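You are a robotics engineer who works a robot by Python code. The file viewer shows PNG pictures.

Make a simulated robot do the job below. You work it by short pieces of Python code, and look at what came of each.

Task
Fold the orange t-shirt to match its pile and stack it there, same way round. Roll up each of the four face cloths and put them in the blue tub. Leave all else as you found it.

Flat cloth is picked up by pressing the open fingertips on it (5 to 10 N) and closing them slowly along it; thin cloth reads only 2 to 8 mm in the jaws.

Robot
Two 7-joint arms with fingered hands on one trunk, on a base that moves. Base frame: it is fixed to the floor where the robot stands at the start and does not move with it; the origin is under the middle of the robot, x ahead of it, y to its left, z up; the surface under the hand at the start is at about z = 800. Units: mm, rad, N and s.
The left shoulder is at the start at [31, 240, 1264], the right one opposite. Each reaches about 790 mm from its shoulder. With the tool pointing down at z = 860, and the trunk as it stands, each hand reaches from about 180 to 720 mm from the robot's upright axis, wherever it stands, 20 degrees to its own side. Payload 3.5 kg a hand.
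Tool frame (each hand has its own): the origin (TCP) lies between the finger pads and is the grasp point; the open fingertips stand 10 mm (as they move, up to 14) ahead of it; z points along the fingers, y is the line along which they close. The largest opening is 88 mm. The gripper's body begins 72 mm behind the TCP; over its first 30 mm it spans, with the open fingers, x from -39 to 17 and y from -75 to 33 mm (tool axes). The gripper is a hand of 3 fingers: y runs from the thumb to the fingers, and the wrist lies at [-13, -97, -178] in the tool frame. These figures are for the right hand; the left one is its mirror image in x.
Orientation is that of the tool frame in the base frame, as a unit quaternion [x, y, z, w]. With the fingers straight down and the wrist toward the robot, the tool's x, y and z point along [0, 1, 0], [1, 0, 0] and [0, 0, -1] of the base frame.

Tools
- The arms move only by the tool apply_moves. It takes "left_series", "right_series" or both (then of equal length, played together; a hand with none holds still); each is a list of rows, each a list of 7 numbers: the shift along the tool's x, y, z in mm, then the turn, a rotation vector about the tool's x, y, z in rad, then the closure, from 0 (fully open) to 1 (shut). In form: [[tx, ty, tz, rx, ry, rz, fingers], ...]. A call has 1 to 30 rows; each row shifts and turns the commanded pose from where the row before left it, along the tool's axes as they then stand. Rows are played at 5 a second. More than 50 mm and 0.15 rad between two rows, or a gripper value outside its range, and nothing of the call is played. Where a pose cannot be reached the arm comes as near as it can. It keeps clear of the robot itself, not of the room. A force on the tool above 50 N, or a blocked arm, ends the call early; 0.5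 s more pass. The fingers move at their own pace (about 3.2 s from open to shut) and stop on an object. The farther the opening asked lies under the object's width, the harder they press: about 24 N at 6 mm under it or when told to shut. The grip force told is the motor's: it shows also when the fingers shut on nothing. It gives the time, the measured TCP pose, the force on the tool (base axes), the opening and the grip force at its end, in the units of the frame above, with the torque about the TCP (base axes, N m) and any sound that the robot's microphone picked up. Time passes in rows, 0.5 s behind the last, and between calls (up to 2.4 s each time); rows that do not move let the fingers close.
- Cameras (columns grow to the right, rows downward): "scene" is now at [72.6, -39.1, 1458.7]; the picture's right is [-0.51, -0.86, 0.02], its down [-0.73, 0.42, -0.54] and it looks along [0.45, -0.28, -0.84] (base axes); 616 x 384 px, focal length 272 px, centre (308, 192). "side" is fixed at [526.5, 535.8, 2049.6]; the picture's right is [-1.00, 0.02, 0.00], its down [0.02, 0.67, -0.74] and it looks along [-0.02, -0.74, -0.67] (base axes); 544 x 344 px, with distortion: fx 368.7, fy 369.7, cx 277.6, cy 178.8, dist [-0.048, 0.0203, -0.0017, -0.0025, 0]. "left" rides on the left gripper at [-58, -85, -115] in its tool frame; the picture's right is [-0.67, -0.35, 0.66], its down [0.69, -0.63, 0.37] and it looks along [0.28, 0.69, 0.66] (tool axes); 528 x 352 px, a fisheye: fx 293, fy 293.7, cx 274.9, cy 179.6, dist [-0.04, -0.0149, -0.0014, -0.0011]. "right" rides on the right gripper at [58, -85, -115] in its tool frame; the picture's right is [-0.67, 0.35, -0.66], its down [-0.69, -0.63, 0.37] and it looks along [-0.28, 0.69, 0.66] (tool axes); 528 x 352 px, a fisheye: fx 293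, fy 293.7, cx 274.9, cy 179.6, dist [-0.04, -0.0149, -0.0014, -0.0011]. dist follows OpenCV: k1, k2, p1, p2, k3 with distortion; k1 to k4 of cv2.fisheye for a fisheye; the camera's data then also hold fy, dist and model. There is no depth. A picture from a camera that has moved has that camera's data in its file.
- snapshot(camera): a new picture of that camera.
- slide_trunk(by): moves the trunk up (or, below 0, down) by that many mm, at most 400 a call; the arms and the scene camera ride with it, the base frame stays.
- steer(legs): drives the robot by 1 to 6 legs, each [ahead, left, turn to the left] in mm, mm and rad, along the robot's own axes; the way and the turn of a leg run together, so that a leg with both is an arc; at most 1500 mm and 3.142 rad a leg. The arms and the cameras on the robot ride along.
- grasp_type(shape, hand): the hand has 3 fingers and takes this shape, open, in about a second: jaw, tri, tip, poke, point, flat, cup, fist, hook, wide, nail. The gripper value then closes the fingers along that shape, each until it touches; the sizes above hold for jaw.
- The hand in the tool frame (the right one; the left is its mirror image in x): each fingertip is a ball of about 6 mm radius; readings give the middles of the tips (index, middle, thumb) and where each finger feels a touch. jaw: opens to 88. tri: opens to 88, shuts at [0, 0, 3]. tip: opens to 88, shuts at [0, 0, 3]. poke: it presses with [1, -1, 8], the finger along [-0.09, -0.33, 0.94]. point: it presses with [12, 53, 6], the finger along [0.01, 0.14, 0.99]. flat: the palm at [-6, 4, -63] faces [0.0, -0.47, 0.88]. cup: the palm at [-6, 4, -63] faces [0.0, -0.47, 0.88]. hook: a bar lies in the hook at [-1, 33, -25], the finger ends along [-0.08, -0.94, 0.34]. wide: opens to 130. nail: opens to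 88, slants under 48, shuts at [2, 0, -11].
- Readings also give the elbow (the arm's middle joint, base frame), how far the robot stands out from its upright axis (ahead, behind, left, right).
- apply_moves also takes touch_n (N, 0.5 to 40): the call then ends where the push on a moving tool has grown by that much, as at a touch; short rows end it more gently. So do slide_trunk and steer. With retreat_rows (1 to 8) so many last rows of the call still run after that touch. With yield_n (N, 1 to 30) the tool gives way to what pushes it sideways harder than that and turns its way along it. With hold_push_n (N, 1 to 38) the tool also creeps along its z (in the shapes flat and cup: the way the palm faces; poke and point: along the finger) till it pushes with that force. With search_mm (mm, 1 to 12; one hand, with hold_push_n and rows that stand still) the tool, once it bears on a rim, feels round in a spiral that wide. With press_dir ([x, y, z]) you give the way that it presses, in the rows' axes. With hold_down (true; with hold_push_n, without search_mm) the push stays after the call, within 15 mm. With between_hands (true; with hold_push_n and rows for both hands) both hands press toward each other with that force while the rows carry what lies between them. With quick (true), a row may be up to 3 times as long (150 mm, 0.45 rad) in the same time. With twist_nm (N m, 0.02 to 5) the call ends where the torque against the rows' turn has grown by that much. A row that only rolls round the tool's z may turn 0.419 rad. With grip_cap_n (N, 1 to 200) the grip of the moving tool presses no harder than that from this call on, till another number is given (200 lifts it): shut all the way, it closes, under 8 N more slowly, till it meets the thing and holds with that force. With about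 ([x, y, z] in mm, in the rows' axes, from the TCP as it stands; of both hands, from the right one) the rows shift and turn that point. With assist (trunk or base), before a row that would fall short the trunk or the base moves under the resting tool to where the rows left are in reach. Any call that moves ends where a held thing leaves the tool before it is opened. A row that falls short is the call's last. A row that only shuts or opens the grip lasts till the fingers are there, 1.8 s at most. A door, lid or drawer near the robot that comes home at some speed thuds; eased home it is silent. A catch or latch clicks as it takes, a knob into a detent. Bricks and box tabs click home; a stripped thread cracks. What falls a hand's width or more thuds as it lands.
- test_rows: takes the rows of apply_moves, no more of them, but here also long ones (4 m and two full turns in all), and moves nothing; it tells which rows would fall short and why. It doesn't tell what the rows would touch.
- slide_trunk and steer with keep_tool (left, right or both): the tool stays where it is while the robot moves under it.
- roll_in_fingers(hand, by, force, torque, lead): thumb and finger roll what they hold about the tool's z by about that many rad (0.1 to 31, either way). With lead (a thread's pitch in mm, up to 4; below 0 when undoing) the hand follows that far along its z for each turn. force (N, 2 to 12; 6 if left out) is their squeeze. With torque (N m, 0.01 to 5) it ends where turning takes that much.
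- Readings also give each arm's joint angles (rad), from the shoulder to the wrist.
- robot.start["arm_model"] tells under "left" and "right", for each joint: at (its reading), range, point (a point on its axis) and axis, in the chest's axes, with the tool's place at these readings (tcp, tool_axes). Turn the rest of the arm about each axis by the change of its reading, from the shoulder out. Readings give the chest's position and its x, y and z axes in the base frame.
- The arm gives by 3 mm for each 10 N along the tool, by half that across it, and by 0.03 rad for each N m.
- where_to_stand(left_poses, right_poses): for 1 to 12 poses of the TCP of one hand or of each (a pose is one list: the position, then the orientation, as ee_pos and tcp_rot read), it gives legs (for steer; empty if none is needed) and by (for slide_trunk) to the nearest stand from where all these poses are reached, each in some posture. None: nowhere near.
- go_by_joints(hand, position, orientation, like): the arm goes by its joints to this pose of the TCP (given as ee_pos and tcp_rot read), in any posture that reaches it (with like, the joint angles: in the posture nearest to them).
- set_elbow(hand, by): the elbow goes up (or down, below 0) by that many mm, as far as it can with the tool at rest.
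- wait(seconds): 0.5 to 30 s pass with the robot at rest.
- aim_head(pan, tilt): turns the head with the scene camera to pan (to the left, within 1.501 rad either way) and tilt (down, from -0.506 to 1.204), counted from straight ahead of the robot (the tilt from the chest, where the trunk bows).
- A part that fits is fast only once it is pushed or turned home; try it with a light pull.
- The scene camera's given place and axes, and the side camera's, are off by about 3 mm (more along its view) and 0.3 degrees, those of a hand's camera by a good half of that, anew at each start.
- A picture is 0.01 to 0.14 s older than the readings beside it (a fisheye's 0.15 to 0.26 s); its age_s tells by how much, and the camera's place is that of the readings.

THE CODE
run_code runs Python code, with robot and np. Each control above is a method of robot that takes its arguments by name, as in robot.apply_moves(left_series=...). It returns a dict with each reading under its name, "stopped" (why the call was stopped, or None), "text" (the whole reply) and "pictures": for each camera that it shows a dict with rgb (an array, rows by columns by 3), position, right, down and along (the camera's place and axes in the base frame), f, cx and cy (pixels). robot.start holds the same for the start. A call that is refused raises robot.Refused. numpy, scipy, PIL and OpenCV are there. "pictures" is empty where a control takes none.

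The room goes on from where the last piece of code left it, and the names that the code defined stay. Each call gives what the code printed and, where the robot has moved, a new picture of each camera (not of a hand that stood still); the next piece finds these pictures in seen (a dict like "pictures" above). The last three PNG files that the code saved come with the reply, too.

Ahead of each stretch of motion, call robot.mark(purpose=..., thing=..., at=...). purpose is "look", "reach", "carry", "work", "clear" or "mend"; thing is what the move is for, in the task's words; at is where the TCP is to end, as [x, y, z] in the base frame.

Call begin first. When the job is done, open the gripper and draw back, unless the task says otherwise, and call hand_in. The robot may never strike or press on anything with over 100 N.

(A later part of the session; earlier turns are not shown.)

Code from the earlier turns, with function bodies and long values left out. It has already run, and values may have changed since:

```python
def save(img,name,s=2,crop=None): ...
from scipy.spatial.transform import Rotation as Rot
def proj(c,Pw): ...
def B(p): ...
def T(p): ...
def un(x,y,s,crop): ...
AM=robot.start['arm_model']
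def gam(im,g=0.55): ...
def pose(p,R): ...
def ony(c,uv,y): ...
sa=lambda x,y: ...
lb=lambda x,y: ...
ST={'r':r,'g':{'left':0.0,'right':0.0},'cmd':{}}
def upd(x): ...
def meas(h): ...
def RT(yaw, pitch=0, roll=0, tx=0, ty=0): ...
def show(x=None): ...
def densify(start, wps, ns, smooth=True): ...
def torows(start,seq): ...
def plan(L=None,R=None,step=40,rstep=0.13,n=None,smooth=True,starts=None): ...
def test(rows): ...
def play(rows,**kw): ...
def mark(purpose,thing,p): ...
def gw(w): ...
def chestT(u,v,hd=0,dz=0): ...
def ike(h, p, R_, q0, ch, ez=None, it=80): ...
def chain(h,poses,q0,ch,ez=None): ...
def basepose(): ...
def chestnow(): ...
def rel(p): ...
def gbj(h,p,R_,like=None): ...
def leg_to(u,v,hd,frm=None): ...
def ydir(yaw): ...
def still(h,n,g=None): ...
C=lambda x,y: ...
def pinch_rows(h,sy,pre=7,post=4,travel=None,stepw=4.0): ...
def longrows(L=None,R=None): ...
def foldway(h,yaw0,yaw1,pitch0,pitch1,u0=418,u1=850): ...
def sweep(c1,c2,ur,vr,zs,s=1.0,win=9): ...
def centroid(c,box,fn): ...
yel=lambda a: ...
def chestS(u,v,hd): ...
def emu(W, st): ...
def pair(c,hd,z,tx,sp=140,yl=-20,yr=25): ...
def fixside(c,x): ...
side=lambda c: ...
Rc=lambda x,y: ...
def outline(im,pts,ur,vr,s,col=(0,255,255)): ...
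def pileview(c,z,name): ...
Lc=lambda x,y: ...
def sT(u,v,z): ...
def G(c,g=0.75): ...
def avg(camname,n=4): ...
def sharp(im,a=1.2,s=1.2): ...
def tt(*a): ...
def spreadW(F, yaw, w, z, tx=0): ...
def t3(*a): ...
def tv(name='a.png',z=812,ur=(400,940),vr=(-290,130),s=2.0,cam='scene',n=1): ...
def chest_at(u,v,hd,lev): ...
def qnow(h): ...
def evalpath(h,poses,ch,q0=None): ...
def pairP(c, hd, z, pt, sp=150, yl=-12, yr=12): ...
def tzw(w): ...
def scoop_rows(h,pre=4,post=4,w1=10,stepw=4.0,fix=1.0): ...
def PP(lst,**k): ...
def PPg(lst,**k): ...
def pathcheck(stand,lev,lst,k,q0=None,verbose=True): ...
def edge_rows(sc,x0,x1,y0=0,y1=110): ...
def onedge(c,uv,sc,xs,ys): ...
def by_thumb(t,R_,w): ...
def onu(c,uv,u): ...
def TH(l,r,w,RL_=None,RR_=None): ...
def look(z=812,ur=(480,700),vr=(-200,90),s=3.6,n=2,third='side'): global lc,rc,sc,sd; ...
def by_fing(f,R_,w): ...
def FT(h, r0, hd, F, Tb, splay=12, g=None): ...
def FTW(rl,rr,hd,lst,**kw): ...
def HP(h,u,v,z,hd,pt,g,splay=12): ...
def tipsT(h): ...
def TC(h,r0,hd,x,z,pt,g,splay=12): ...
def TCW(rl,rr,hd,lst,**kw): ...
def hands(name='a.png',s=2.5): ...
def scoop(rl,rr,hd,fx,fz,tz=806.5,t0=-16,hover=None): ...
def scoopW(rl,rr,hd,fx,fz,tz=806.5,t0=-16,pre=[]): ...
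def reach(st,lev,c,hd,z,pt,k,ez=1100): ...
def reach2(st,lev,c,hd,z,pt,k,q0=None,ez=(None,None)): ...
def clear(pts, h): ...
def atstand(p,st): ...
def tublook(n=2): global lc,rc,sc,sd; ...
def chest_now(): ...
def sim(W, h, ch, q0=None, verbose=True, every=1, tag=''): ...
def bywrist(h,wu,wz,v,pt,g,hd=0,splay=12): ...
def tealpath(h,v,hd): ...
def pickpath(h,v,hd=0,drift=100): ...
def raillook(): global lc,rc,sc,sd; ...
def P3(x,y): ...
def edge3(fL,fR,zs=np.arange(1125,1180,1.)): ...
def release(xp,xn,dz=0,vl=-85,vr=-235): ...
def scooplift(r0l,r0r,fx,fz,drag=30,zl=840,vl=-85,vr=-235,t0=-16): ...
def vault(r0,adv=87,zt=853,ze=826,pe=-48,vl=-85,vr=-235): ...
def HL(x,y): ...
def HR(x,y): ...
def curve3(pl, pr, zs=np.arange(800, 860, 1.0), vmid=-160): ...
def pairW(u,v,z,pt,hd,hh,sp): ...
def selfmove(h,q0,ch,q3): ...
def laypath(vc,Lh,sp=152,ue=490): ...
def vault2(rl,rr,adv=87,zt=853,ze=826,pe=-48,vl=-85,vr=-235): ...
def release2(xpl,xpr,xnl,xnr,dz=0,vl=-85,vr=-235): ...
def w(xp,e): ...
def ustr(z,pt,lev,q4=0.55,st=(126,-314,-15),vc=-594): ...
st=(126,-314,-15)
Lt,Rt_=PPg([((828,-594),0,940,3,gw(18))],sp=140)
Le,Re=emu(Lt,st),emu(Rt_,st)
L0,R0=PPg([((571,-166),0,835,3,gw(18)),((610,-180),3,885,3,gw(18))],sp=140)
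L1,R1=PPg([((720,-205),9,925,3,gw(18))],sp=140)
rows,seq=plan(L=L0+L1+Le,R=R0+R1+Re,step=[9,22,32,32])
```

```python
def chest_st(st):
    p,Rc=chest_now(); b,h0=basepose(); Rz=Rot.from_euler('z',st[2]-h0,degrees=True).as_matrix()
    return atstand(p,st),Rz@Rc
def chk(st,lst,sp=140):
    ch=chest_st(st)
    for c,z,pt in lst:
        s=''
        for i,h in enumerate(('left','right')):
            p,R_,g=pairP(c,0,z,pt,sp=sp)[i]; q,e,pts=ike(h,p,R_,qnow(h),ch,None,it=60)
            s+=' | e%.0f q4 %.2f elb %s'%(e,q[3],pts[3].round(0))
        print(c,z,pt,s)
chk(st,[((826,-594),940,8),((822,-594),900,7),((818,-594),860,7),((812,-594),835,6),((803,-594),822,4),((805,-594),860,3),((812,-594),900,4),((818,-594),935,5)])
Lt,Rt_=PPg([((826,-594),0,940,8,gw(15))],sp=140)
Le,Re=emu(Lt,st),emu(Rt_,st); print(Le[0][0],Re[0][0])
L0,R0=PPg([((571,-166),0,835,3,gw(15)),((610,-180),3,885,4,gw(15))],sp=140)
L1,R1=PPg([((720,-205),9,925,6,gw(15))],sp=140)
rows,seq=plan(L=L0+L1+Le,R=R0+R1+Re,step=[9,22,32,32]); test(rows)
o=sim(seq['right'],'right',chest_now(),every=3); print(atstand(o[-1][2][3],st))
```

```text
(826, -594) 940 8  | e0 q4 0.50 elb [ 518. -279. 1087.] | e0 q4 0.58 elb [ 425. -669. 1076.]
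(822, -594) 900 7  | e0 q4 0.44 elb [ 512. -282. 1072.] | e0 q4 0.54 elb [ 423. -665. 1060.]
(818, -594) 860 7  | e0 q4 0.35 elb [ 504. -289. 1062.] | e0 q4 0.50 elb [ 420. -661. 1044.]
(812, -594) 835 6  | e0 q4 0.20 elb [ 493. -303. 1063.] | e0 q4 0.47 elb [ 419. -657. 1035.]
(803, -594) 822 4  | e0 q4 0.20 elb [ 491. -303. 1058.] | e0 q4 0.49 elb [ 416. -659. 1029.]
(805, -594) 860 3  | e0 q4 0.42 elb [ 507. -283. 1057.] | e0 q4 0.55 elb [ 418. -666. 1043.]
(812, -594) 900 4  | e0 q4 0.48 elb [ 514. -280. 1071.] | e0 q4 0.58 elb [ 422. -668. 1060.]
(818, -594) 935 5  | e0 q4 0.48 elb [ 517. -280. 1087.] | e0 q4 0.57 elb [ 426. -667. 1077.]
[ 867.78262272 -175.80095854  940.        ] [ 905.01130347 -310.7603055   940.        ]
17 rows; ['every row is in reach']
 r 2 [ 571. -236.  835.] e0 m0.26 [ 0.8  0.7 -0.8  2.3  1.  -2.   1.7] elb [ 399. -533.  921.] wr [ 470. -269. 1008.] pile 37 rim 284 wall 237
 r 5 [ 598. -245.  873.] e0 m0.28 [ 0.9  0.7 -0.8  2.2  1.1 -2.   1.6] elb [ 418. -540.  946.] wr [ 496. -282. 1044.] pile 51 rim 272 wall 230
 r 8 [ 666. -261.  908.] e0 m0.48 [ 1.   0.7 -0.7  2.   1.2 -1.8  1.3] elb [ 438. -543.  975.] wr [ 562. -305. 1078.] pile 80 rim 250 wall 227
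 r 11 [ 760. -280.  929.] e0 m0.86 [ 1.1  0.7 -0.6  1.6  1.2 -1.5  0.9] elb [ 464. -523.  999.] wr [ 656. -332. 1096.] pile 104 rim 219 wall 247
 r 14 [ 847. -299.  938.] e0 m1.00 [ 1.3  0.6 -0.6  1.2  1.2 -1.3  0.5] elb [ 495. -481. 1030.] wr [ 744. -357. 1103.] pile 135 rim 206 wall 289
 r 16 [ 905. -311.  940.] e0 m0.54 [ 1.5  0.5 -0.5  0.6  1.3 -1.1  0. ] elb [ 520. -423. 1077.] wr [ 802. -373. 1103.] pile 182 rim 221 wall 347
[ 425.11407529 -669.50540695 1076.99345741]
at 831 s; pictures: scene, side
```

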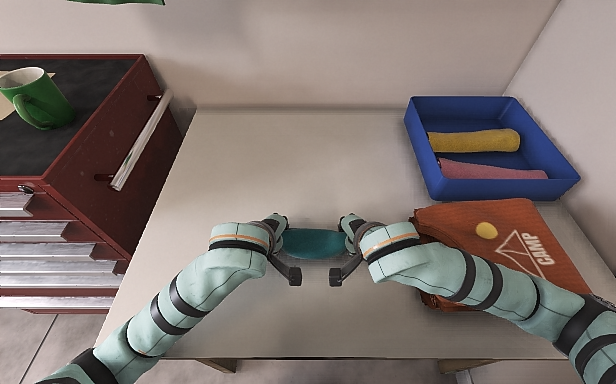

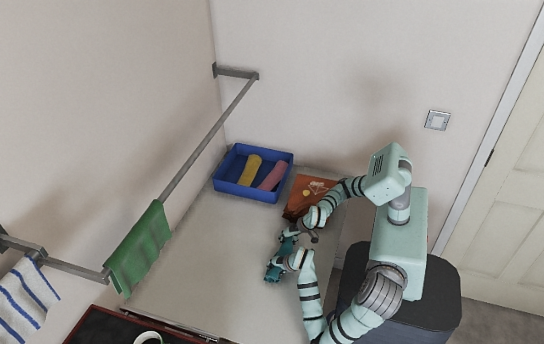

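```python
for way in ([((566,-165),0,835,5),((572,-166),1,890,10)],[((566,-165),0,835,7),((580,-160),1,900,16)]):
    L0,R0=PPg([a+(gw(15),) for a in way],sp=140)
    L1,R1=PPg([((700,-200),8,935,12,gw(15))],sp=140)
    rows,seq=plan(L=L0+L1+Le,R=R0+R1+Re,step=[9,22,32,32]); test(rows)
    o=sim(seq['right'][:10],'right',chest_now(),every=1)
sd=avg('side',3); sc=avg('scene',3)
q=proj(side(sd),B([430,-500,900])).round().astype(int); save(gam(sharp(sd['rgb']),0.7),'c.png',10,(q[0]-50,q[1]-45,q[0]+50,q[1]+45))
save(gam(sharp(sc['rgb'],.6),0.7),'b.png',4,(380,170,616,384))
```

```text
18 rows; ['every row is in reach']
 r 0 [ 567. -236.  818.] e0 m0.27 [ 0.7  0.7 -0.9  2.2  0.9 -1.9  1.7] elb [ 390. -536.  915.] wr [ 464. -268.  989.] pile 39 rim 287 wall 234
 r 1 [ 566. -235.  825.] e0 m0.25 [ 0.7  0.7 -0.9  2.3  0.9 -2.   1.7] elb [ 392. -535.  915.] wr [ 461. -268.  996.] pile 38 rim 289 wall 235
 r 2 [ 566. -235.  835.] e0 m0.23 [ 0.7  0.7 -0.9  2.3  0.9 -2.   1.7] elb [ 394. -534.  917.] wr [ 459. -268. 1004.] pile 38 rim 290 wall 236
 r 3 [ 567. -235.  851.] e0 m0.20 [ 0.8  0.7 -0.8  2.3  0.9 -2.   1.7] elb [ 399. -533.  920.] wr [ 455. -268. 1017.] pile 36 rim 291 wall 237
 r 4 [ 570. -235.  872.] e0 m0.16 [ 0.8  0.7 -0.8  2.4  1.  -2.1  1.7] elb [ 406. -531.  926.] wr [ 453. -269. 1035.] pile 36 rim 290 wall 239
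 r 5 [ 573. -236.  890.] e0 m0.14 [ 0.8  0.7 -0.8  2.4  1.  -2.1  1.8] elb [ 413. -530.  932.] wr [ 452. -271. 1049.] pile 39 rim 289 wall 240
 r 6 [ 586. -239.  902.] e0 m0.16 [ 0.9  0.7 -0.8  2.4  1.1 -2.1  1.7] elb [ 419. -534.  942.] wr [ 464. -277. 1061.] pile 47 rim 285 wall 236
 r 7 [ 611. -245.  914.] e0 m0.23 [ 0.9  0.7 -0.7  2.3  1.1 -2.   1.6] elb [ 425. -541.  955.] wr [ 490. -286. 1071.] pile 60 rim 277 wall 229
 r 8 [ 644. -253.  924.] e0 m0.33 [ 0.9  0.7 -0.7  2.2  1.1 -1.9  1.4] elb [ 431. -545.  967.] wr [ 522. -297. 1081.] pile 72 rim 267 wall 225
 r 9 [ 679. -262.  931.] e0 m0.45 [ 1.   0.8 -0.6  2.1  1.1 -1.7  1.3] elb [ 437. -546.  977.] wr [ 557. -309. 1087.] pile 82 rim 255 wall 224
19 rows; ['every row is in reach']
 r 0 [ 567. -236.  819.] e0 m0.26 [ 0.7  0.7 -0.9  2.3  0.9 -1.9  1.7] elb [ 389. -537.  915.] wr [ 462. -269.  989.] pile 39 rim 289 wall 233
 r 1 [ 566. -236.  826.] e0 m0.24 [ 0.7  0.7 -0.9  2.3  0.9 -2.   1.7] elb [ 390. -536.  915.] wr [ 457. -268.  994.] pile 39 rim 291 wall 234
 r 2 [ 566. -235.  835.] e0 m0.22 [ 0.7  0.7 -0.9  2.3  0.9 -2.   1.7] elb [ 391. -535.  915.] wr [ 453. -268. 1000.] pile 39 rim 293 wall 235
 r 3 [ 567. -234.  849.] e0 m0.19 [ 0.7  0.7 -0.9  2.3  0.9 -2.   1.7] elb [ 394. -534.  916.] wr [ 448. -267. 1009.] pile 38 rim 295 wall 236
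 r 4 [ 570. -232.  867.] e0 m0.16 [ 0.8  0.6 -0.9  2.4  0.9 -2.1  1.7] elb [ 400. -530.  920.] wr [ 445. -266. 1023.] pile 35 rim 295 wall 240
 r 5 [ 575. -231.  886.] e0 m0.14 [ 0.8  0.6 -0.8  2.4  0.9 -2.1  1.7] elb [ 407. -527.  924.] wr [ 444. -265. 1037.] pile 34 rim 292 wall 243
 r 6 [ 581. -230.  900.] e0 m0.13 [ 0.8  0.6 -0.8  2.4  0.9 -2.1  1.7] elb [ 413. -525.  928.] wr [ 444. -265. 1045.] pile 36 rim 290 wall 245
 r 7 [ 594. -233.  910.] e0 m0.16 [ 0.9  0.7 -0.8  2.4  0.9 -2.1  1.7] elb [ 420. -530.  940.] wr [ 460. -271. 1057.] pile 45 rim 284 wall 240
 r 8 [ 618. -241.  919.] e0 m0.23 [ 0.9  0.7 -0.7  2.3  1.  -1.9  1.6] elb [ 427. -539.  955.] wr [ 487. -282. 1068.] pile 60 rim 277 wall 231
 r 9 [ 648. -251.  926.] e0 m0.32 [ 0.9  0.7 -0.7  2.2  1.  -1.8  1.4] elb [ 432. -545.  969.] wr [ 520. -295. 1078.] pile 74 rim 267 wall 225
at 831 s; pictures: scene, side, c.png, b.png
```

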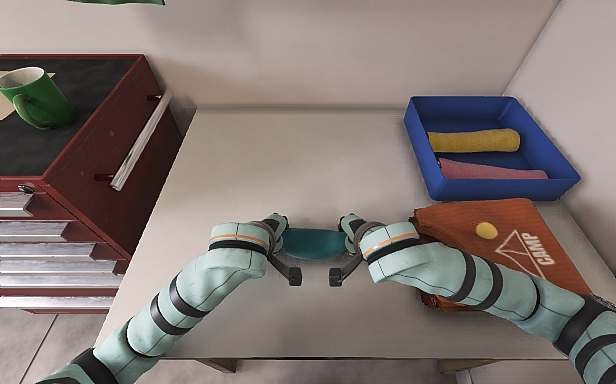

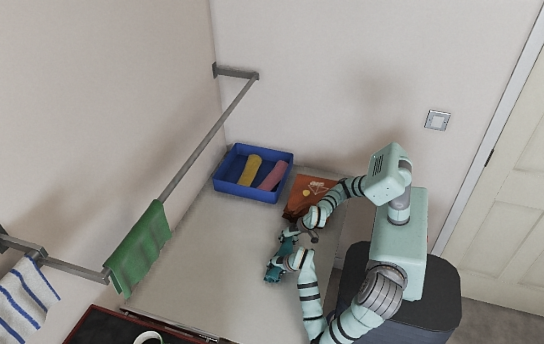

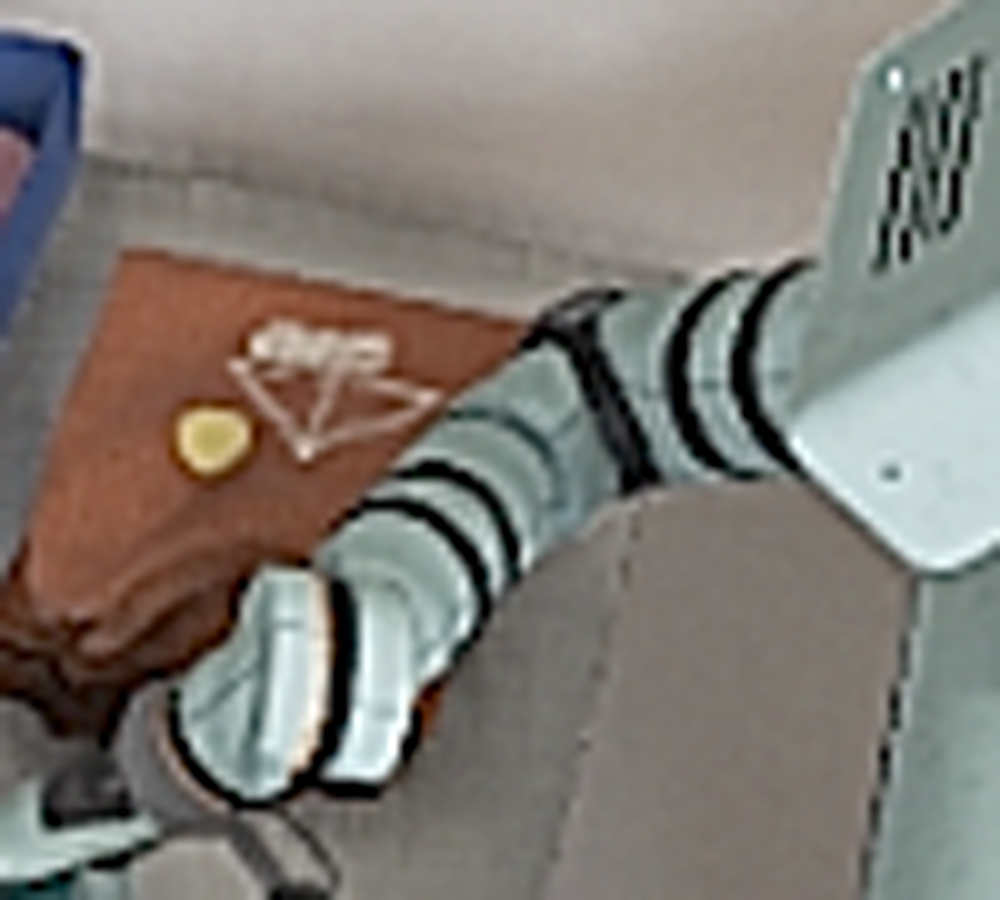

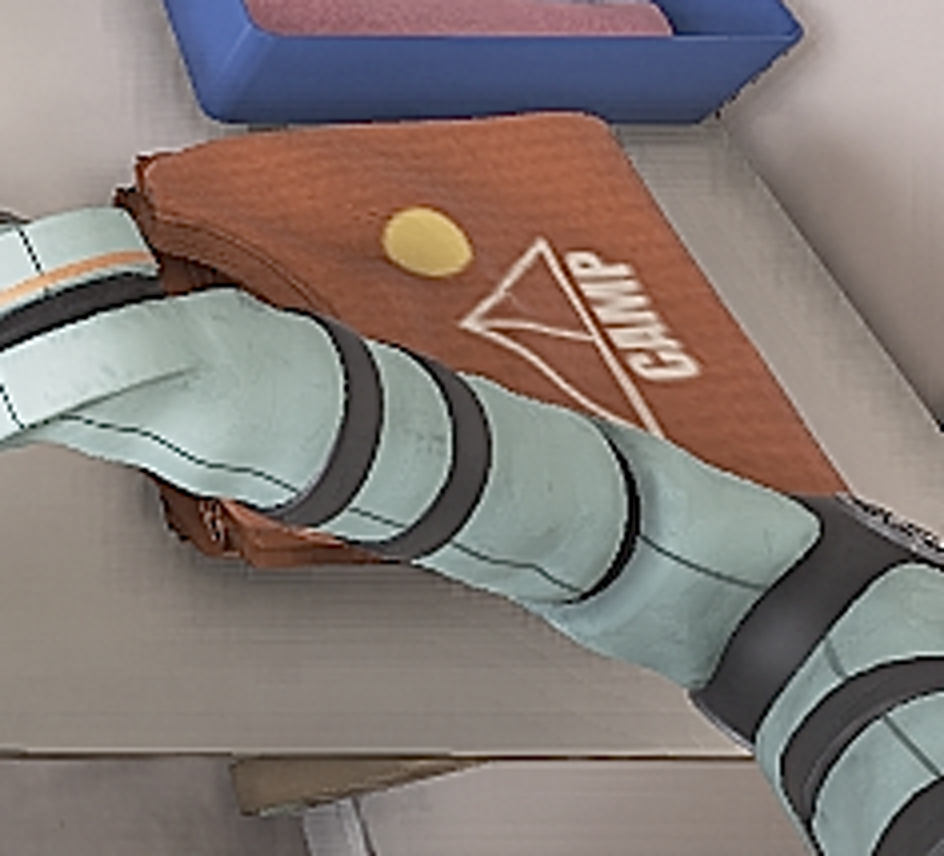

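```python
x=upd(robot.set_elbow(hand='right',by=40)); show()
L0,R0=PPg([((571,-166),0,835,3,gw(15)),((610,-180),3,885,4,gw(15))],sp=140)
L1,R1=PPg([((720,-205),9,925,6,gw(15))],sp=140)
rows,seq=plan(L=L0+L1+Le,R=R0+R1+Re,step=[9,22,32,32]); test(rows)
o=sim(seq['right'],'right',chest_now(),every=3); print(atstand(o[-1][2][3],st))
```

```text
t 831.6 stopped: None
left p [568.9 -95.6 814.1] y [ 0.98 -0.21  0.05] z [ 0.05 -0.   -1.  ] F [ 0.8 -1.1 -0.7] w 17.1 f 0.2 elb [332. 148. 845.] q [0.513, 0.325, -0.642, 2.196, 0.733, -2.058, 1.36]
right p [ 568.7 -236.3  813.7] y [0.98 0.21 0.05] z [ 0.05 -0.   -1.  ] F [-2.3  1.5  3.3] w 16.2 f 0.3 elb [ 416. -549.  950.] q [0.876, 0.75, -1.03, 2.243, 0.92, -1.866, 1.805]
base [ 137. -160.] 0.4 chest [ 163. -158. 1119.] [0.9304, -0.3207, -0.1776] [-197.0, 257.0] [480.0, 260.0, 380.0, 460.0]
17 rows; ['every row is in reach']
 r 2 [ 571. -236.  835.] e0 m0.25 [ 0.9  0.8 -1.   2.3  1.  -1.9  1.8] elb [ 424. -548.  959.] wr [ 470. -269. 1008.] pile 64 rim 276 wall 222
 r 5 [ 598. -245.  873.] e0 m0.27 [ 1.   0.8 -0.9  2.2  1.1 -1.9  1.7] elb [ 437. -557.  987.] wr [ 496. -282. 1044.] pile 92 rim 272 wall 213
 r 8 [ 666. -261.  908.] e0 m0.47 [ 1.1  0.9 -0.8  2.   1.2 -1.7  1.4] elb [ 448. -561. 1014.] wr [ 562. -305. 1078.] pile 119 rim 256 wall 209
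 r 11 [ 760. -280.  929.] e0 m0.86 [ 1.2  0.8 -0.8  1.7  1.2 -1.4  1. ] elb [ 469. -540. 1030.] wr [ 656. -332. 1096.] pile 135 rim 227 wall 230
 r 14 [ 847. -299.  938.] e0 m1.07 [ 1.3  0.7 -0.7  1.2  1.3 -1.2  0.5] elb [ 497. -494. 1049.] wr [ 744. -357. 1103.] pile 154 rim 213 wall 276
 r 16 [ 905. -311.  940.] e0 m0.56 [ 1.5  0.5 -0.7  0.6  1.4 -1.1  0. ] elb [ 521. -429. 1082.] wr [ 802. -373. 1103.] pile 187 rim 223 wall 341
[ 424.1450351  -676.1903814  1081.98689219]
at 832 s; pictures: scene, side
```

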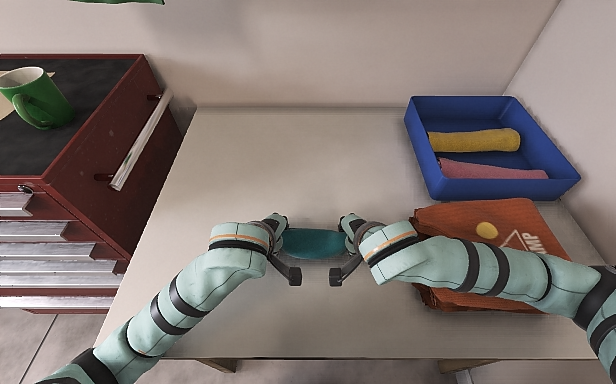

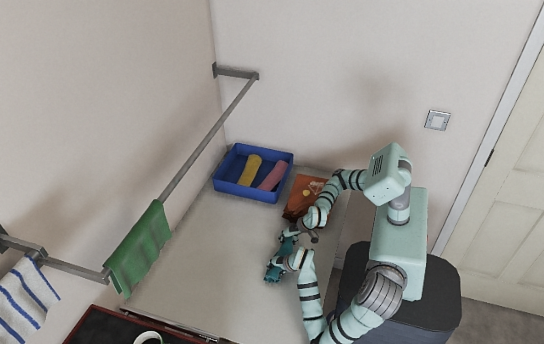

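```python
x=play(rows); show()
print('elbow at stand',atstand(T(x['right_elbow']),st))
sc=avg('scene',2); sd=avg('side',2); lc=avg('left',2); rc=avg('right',2); hands('a.png',2.2)
q=proj(side(sd),B([885,-240,930])).round().astype(int); save(gam(sharp(sd['rgb']),0.7),'c.png',10,(q[0]-50,q[1]-45,q[0]+50,q[1]+45))
q=proj(sc,B([885,-240,930])).round().astype(int); save(gam(sharp(sc['rgb'],.6),0.7),'b.png',6,(q[0]-90,max(0,q[1]-60),q[0]+90,q[1]+60))
```

```text
t 833.7 stopped: stopped in row 7 (left hand): the arm was blocked; the commanded pose is now the measured one
left p [ 588.  -103.4  864.3] y [ 0.98 -0.17  0.06] z [ 0.06  0.01 -1.  ] F [-0.3 -0.2 -0.7] w 12.5 f 1.7 elb [363. 112. 855.] q [0.625, 0.22, -0.55, 2.185, 0.878, -2.309, 1.452]
right p [ 591.9 -243.9  866.3] y [0.97 0.23 0.07] z [ 0.07  0.   -1.  ] F [-1.4 -0.   0.9] w 15.9 f 0.0 elb [ 433. -555.  980.] q [0.969, 0.798, -0.922, 2.257, 1.098, -1.895, 1.758]
base [ 137. -160.] 0.4 chest [ 163. -158. 1119.] [0.9305, -0.3207, -0.1769] [-197.0, 257.0] [500.0, 260.0, 340.0, 470.0]
  > left joints allow a turn about the tool's z of: [5.585, -0.698]
  > right joints allow a turn about the tool's z of: [0.524, -5.411]
  > the left forearm leant on something, up to 16 N
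  > stops so far: 1
  > stopped in row 7 (left hand): the arm was blocked; the commanded pose is now the measured one
elbow at stand [ 306.46896747 -773.76893303  980.        ]
at 834 s; pictures: scene, right, left, side, a.png, c.png, b.png
```

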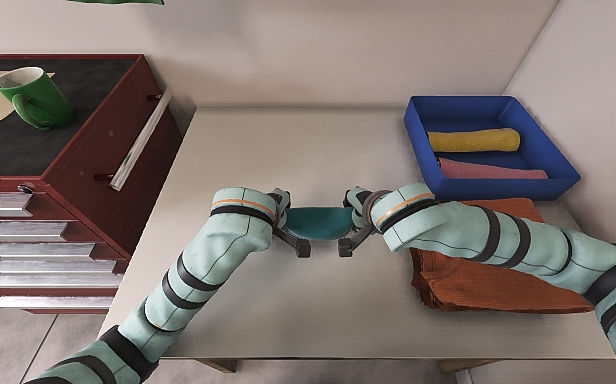

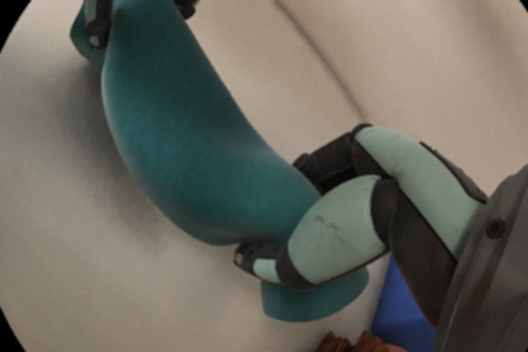

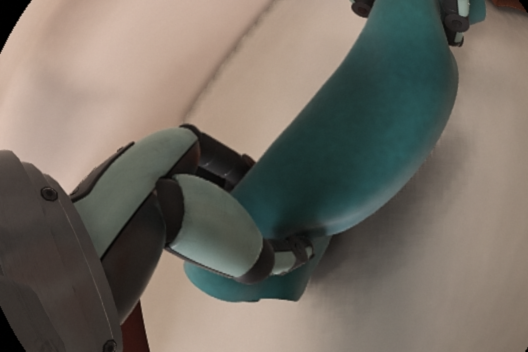

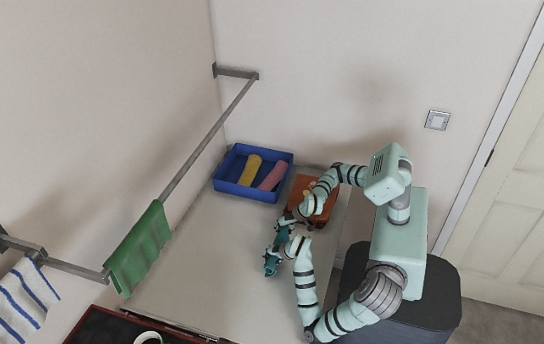

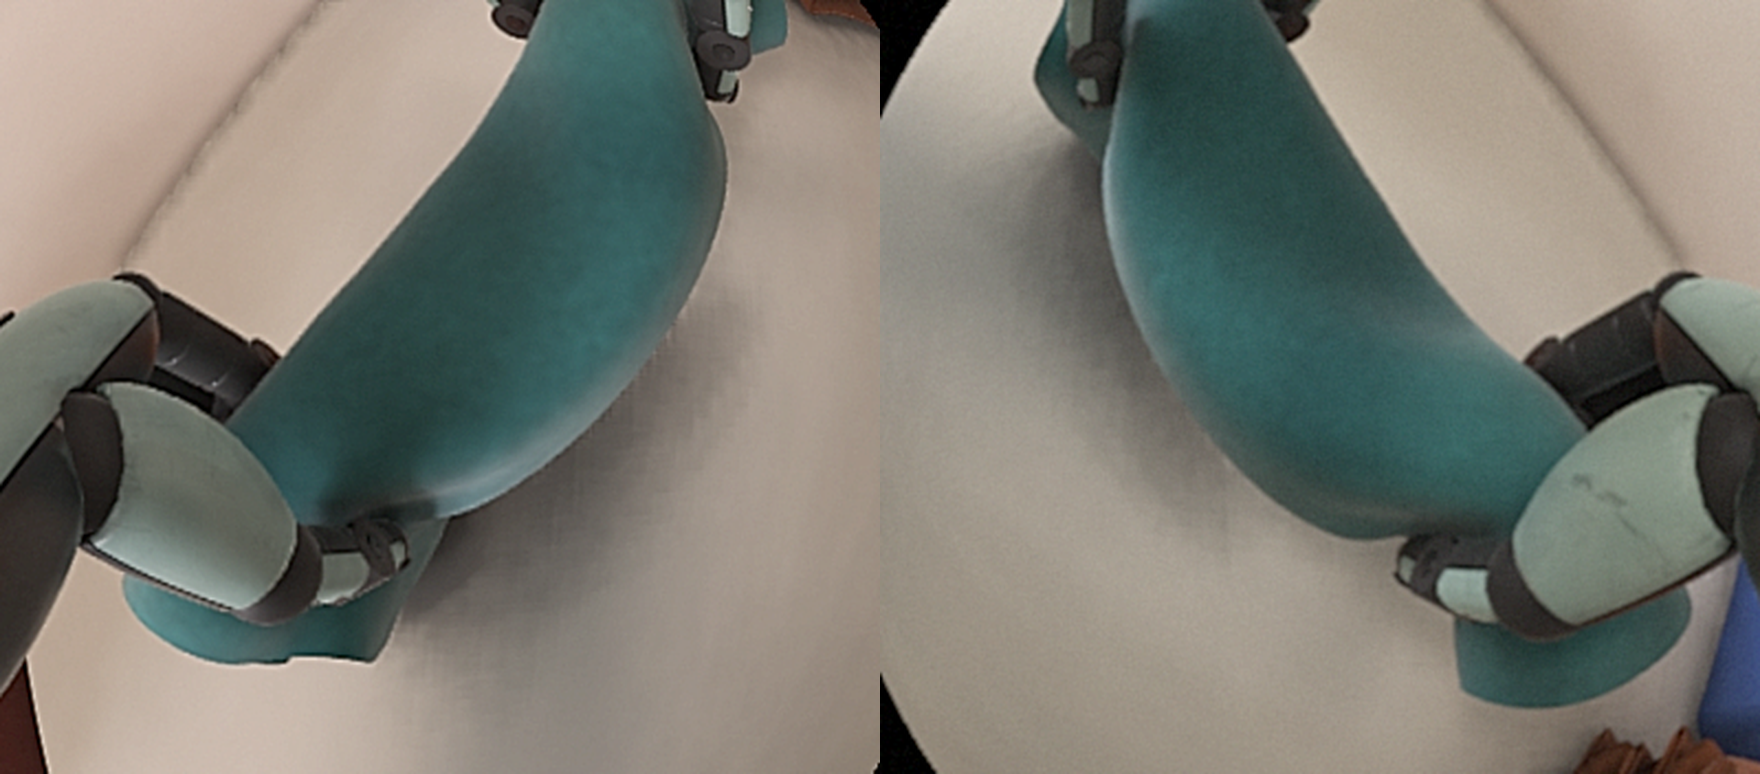

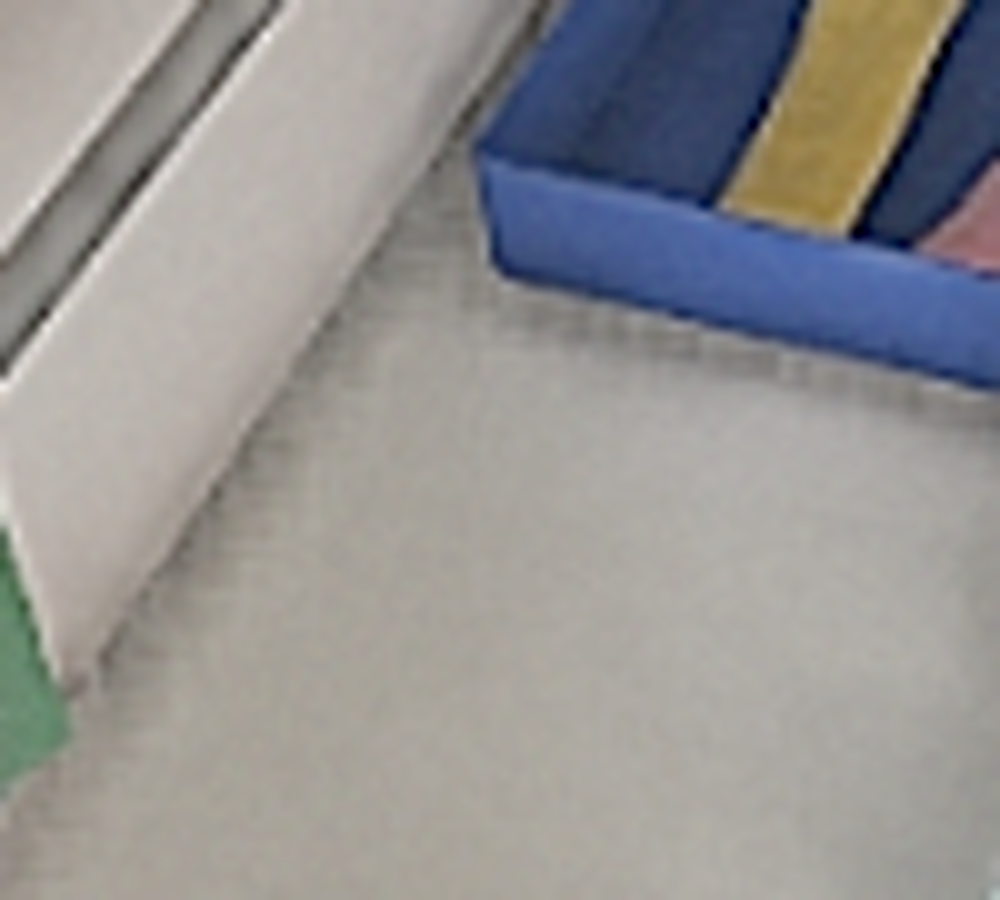

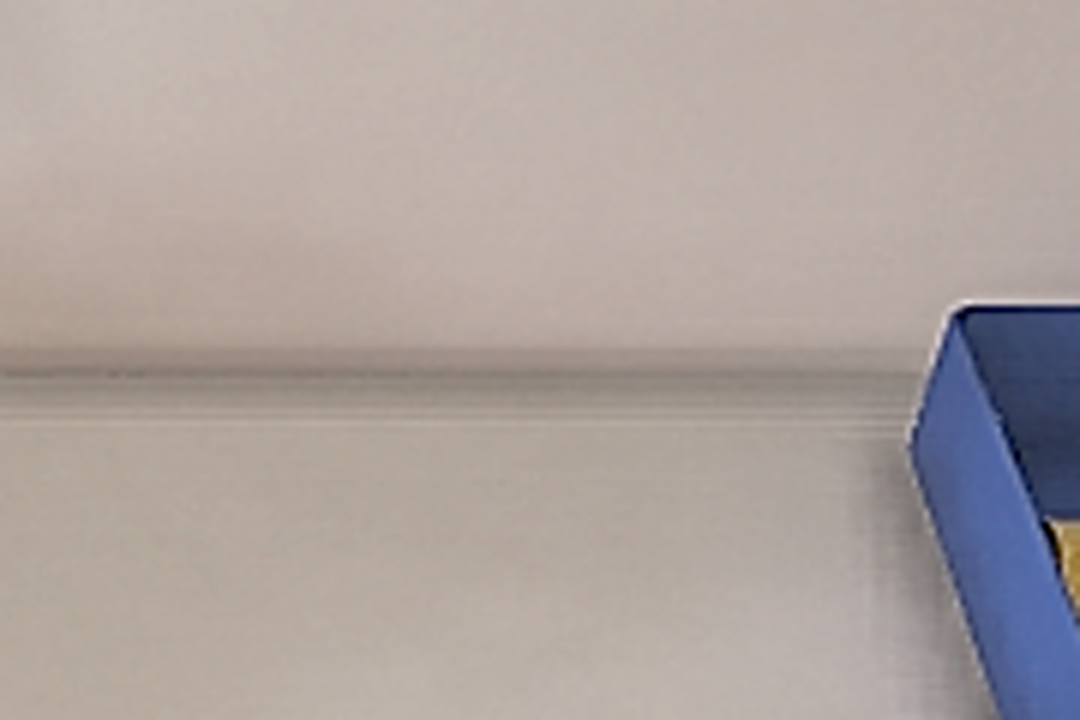

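```python
mark('mend','teal face cloth roll',meas('left')[0])
x=upd(robot.set_elbow(hand='left',by=90)); show()
ST['g']={'left':gw(15),'right':gw(15)}
L0,R0=PPg([((625,-183),3.5,895,4,gw(15))],sp=140)
L1,R1=PPg([((720,-205),9,925,6,gw(15))],sp=140)
rows,seq=plan(L=L0+L1+Le,R=R0+R1+Re,step=[22,32,32]); test(rows)
o=sim(seq['right'],'right',chest_now(),every=3); print(atstand(o[-1][2][3],st)); o=sim(seq['left'],'left',chest_now(),every=2)
```

```text
t 835.2 stopped: None
left p [ 588.4 -102.3  864.1] y [ 0.98 -0.17  0.06] z [ 0.06  0.01 -1.  ] F [-0.1 -1.4  0.1] w 11.3 f 0.3 elb [437. 194. 945.] q [0.939, 0.604, -0.89, 2.204, 1.11, -2.135, 1.871]
right p [ 592.4 -243.2  865.9] y [0.97 0.23 0.06] z [ 0.07  0.   -1.  ] F [-2.  -0.4  0.4] w 10.1 f 1.1 elb [ 433. -555.  980.] q [0.967, 0.798, -0.923, 2.258, 1.096, -1.895, 1.759]
base [ 137. -160.] 0.4 chest [ 164. -158. 1119.] [0.9304, -0.3207, -0.1774] [-197.0, 257.0] [500.0, 260.0, 420.0, 470.0]
  > the left forearm leant on something, up to 19 N
  > stops so far: 1
13 rows; ['every row is in reach']
 r 2 [ 629. -253.  895.] e0 m0.35 [ 1.   0.8 -0.8  2.2  1.2 -1.8  1.6] elb [ 444. -559. 1003.] wr [ 527. -292. 1066.] pile 108 rim 266 wall 211
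 r 5 [ 703. -268.  920.] e0 m0.61 [ 1.1  0.8 -0.8  1.9  1.2 -1.6  1.2] elb [ 456. -555. 1020.] wr [ 599. -315. 1088.] pile 125 rim 244 wall 215
 r 8 [ 786. -286.  932.] e0 m0.98 [ 1.2  0.8 -0.7  1.5  1.3 -1.4  0.8] elb [ 477. -529. 1033.] wr [ 682. -339. 1098.] pile 138 rim 220 wall 241
 r 11 [ 874. -304.  939.] e0 m0.92 [ 1.4  0.6 -0.7  1.   1.4 -1.2  0.3] elb [ 508. -471. 1059.] wr [ 771. -364. 1103.] pile 164 rim 213 wall 299
 r 12 [ 905. -311.  940.] e0 m0.56 [ 1.5  0.5 -0.6  0.6  1.4 -1.1  0. ] elb [ 521. -430. 1081.] wr [ 802. -373. 1103.] pile 186 rim 222 wall 340
[ 424.17992799 -676.51936556 1081.48568943]
 l 1 [ 607. -109.  886.] e0 m0.37 [ 1.   0.6 -0.9  2.1  1.2 -2.2  1.9] elb [454. 183. 956.] wr [ 502.  -82. 1057.] pile 313 rim 458 wall 688
 l 3 [ 638. -118.  904.] e0 m0.49 [ 1.1  0.5 -0.8  2.   1.2 -2.1  1.8] elb [469. 167. 971.] wr [ 530.  -95. 1074.] pile 312 rim 443 wall 675
 l 5 [ 684. -130.  920.] e0 m0.68 [ 1.2  0.5 -0.8  1.8  1.1 -2.1  1.8] elb [486. 144. 989.] wr [ 572. -112. 1088.] pile 307 rim 421 wall 658
 l 7 [ 733. -142.  929.] e0 m0.82 [ 1.3  0.4 -0.8  1.6  1.1 -1.9  1.7] elb [ 500.  118. 1009.] wr [ 618. -129. 1095.] pile 298 rim 399 wall 641
 l 9 [ 785. -155.  935.] e0 m0.75 [ 1.4  0.3 -0.8  1.3  1.  -1.8  1.6] elb [ 512.   85. 1034.] wr [ 667. -147. 1101.] pile 291 rim 380 wall 623
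 l 11 [ 839. -169.  939.] e0 m0.62 [ 1.5  0.2 -0.9  0.9  0.9 -1.5  1.4] elb [ 517.   35. 1068.] wr [ 720. -166. 1103.] pile 291 rim 366 wall 604
 l 12 [ 868. -176.  940.] e0 m0.48 [ 1.7  0.1 -0.9  0.5  0.9 -1.3  1.2] elb [ 511.  -13. 1096.] wr [ 747. -175. 1103.] pile 294 rim 358 wall 595
at 835 s; pictures: scene, right, side
```

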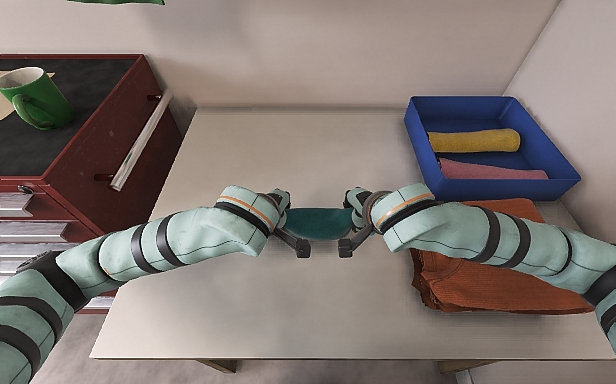

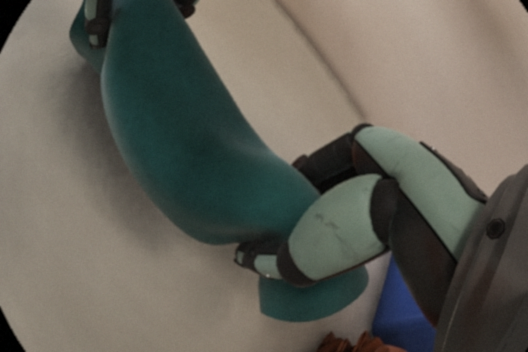

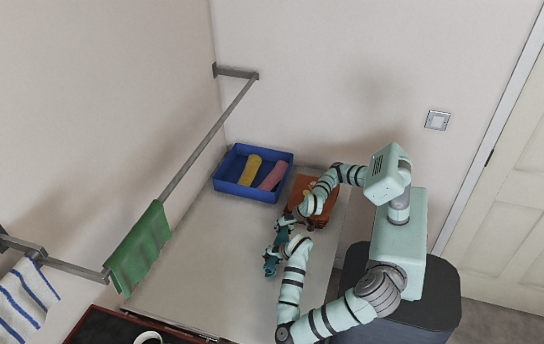

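```python
mark('carry','teal face cloth roll',(803,-524,822))
x=play(rows); show()
print('elbow at stand',atstand(T(x['right_elbow']),st))
sc=avg('scene',2); sd=avg('side',2); lc=avg('left',2); rc=avg('right',2); hands('a.png',2.2)
q=proj(side(sd),B([885,-240,930])).round().astype(int); save(gam(sharp(sd['rgb']),0.7),'c.png',10,(q[0]-50,q[1]-45,q[0]+50,q[1]+45))
q=proj(sc,B([885,-240,930])).round().astype(int); save(gam(sharp(sc['rgb'],.6),0.7),'b.png',6,(q[0]-90,max(0,q[1]-60),q[0]+90,q[1]+60))
```

```text
t 839.5 stopped: None
left p [ 870.  -177.9  939. ] y [0.99 0.05 0.14] z [ 0.13  0.04 -0.99] F [-0.2 -1.1 -2.1] w 11.3 f 0.5 elb [ 509.  -11. 1094.] q [1.644, 0.103, -0.85, 0.548, 0.881, -1.321, 1.232]
right p [ 904.5 -310.   939.6] y [0.88 0.46 0.14] z [ 0.14  0.04 -0.99] F [-1.3  0.4 -0.8] w 9.9 f 0.5 elb [ 518. -438. 1080.] q [1.466, 0.51, -0.661, 0.654, 1.412, -1.1, 0.096]
base [ 137. -160.] 0.4 chest [ 165. -158. 1119.] [0.9302, -0.3205, -0.1791] [-197.0, 257.0] [810.0, 260.0, 310.0, 360.0]
  > left joints allow a turn about the tool's z of: [0.698, -0.175]
  > right joints allow a turn about the tool's z of: [1.222, -0.175]
  > stops so far: 1
elbow at stand [ 418.90087855 -683.36945643 1080.        ]
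at 840 s; pictures: scene, right, left, side, a.png, c.png, b.png
```

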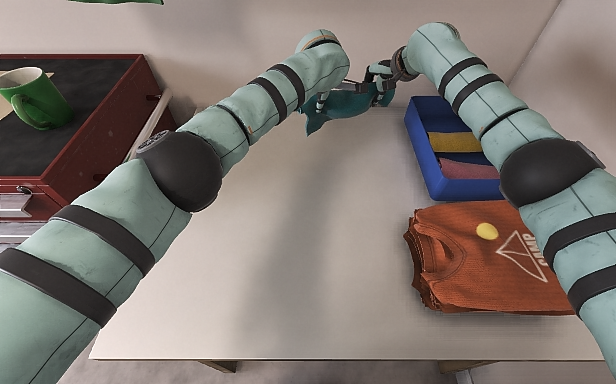

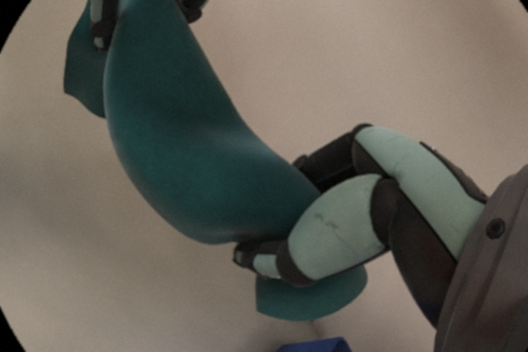

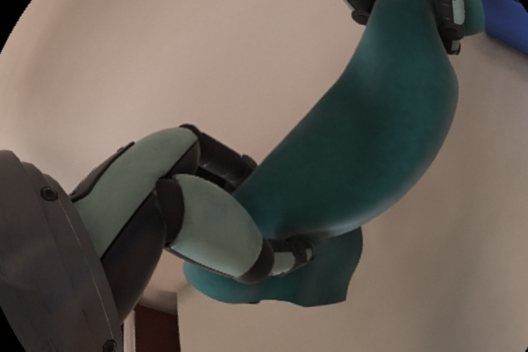

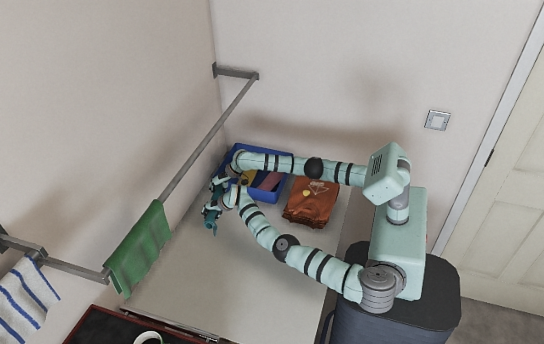

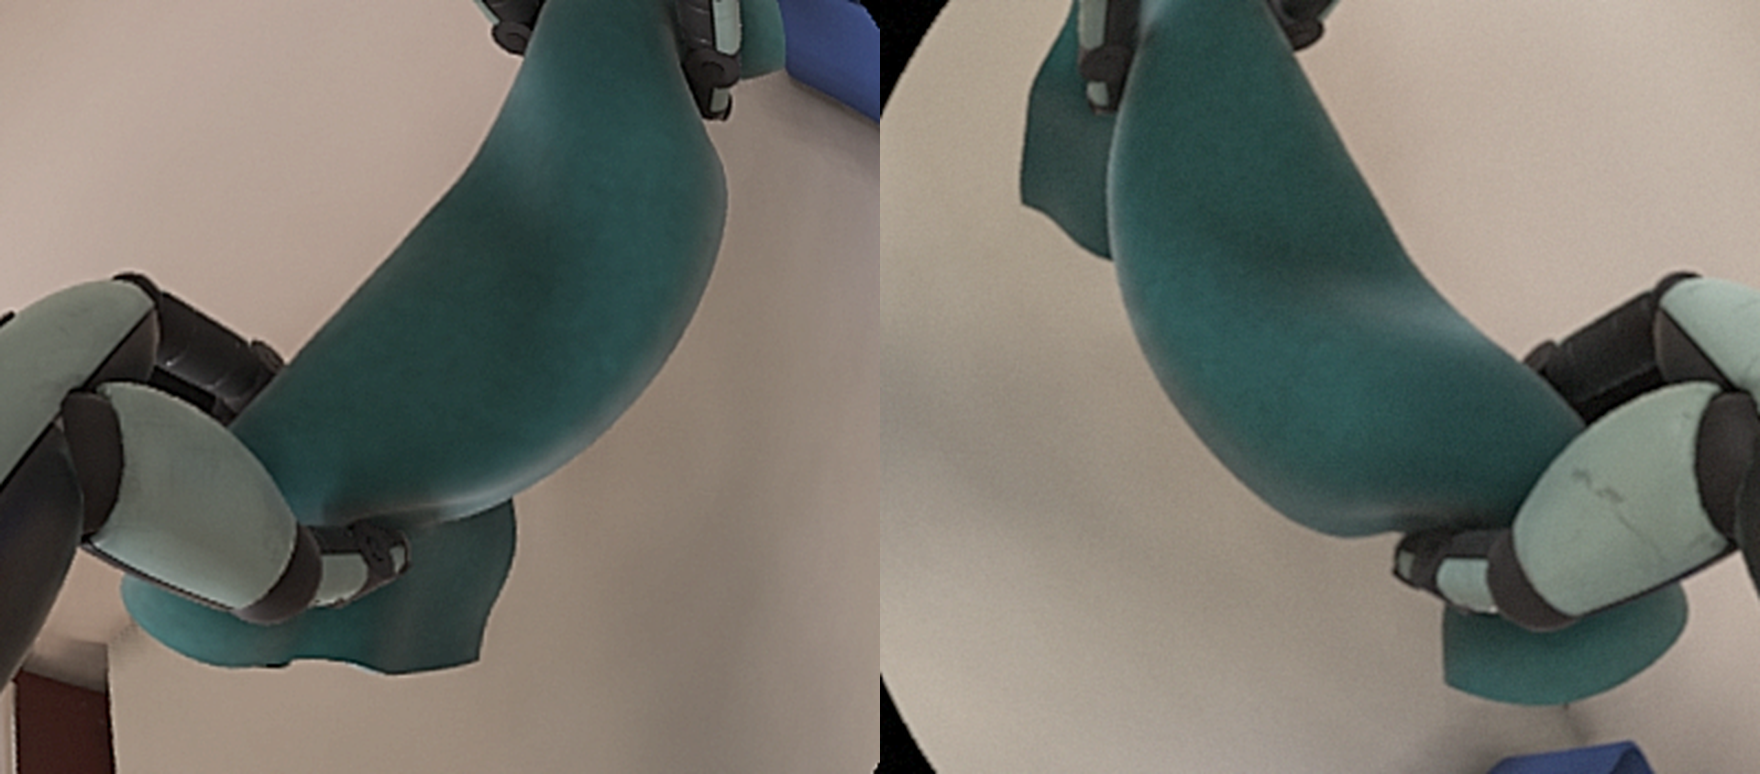

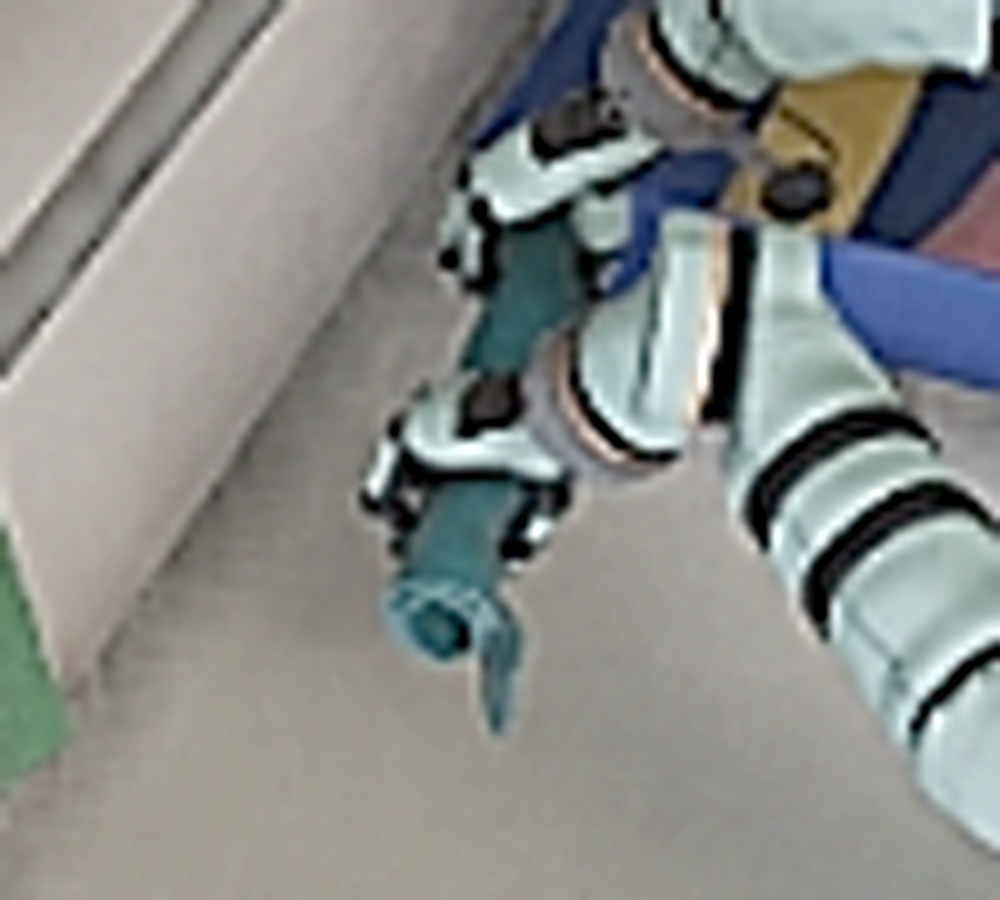

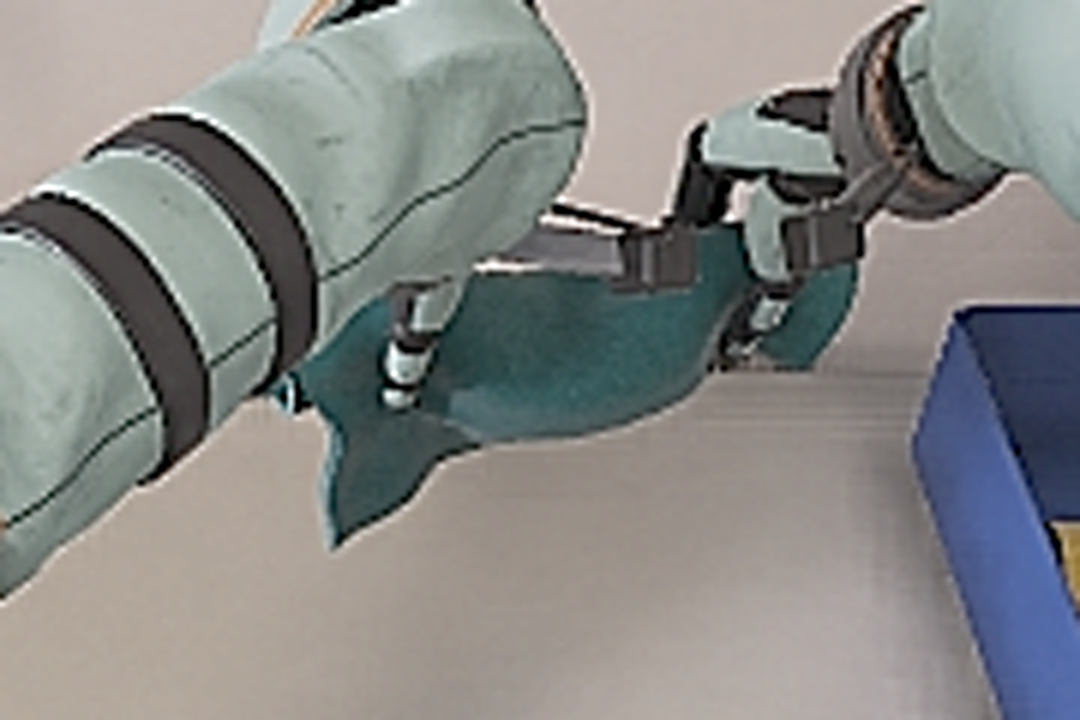

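```python
q1=proj(side(sd),B([885,-240,930])).round().astype(int); q2=proj(sc,B([885,-240,930])).round().astype(int)
a=un(497,737,10,(q1[0]-50,q1[1]-45)); b=un(335,549,6,(q2[0]-90,max(0,q2[1]-60)))
print(t3((side(sd),a),(sc,b)))
print(t3((lc,(128+479/2.2,661/2.2)),(rc,((1021-880)/2.2,203/2.2))))
st=(126,-311,-15); print(leg_to(*st), atstand(meas('left')[0],st), atstand(meas('right')[0],st), atstand(T(ST['r']['right_elbow']),st))
```

```text
(array([ 861.3, -155.7,  852.4]), [0.2, 0.2])
(array([ 852.9, -157.6,  865.5]), [0.4, 0.4])
[8.193211423838338, -152.1429524056381, -0.26915727493006636] [ 827.58676252 -523.62667909  939.        ] [ 825.74030229 -660.12635156  939.6       ] [ 418.90087855 -680.36945643 1080.        ]
at 840 s; pictures: none, as the robot has not moved
```

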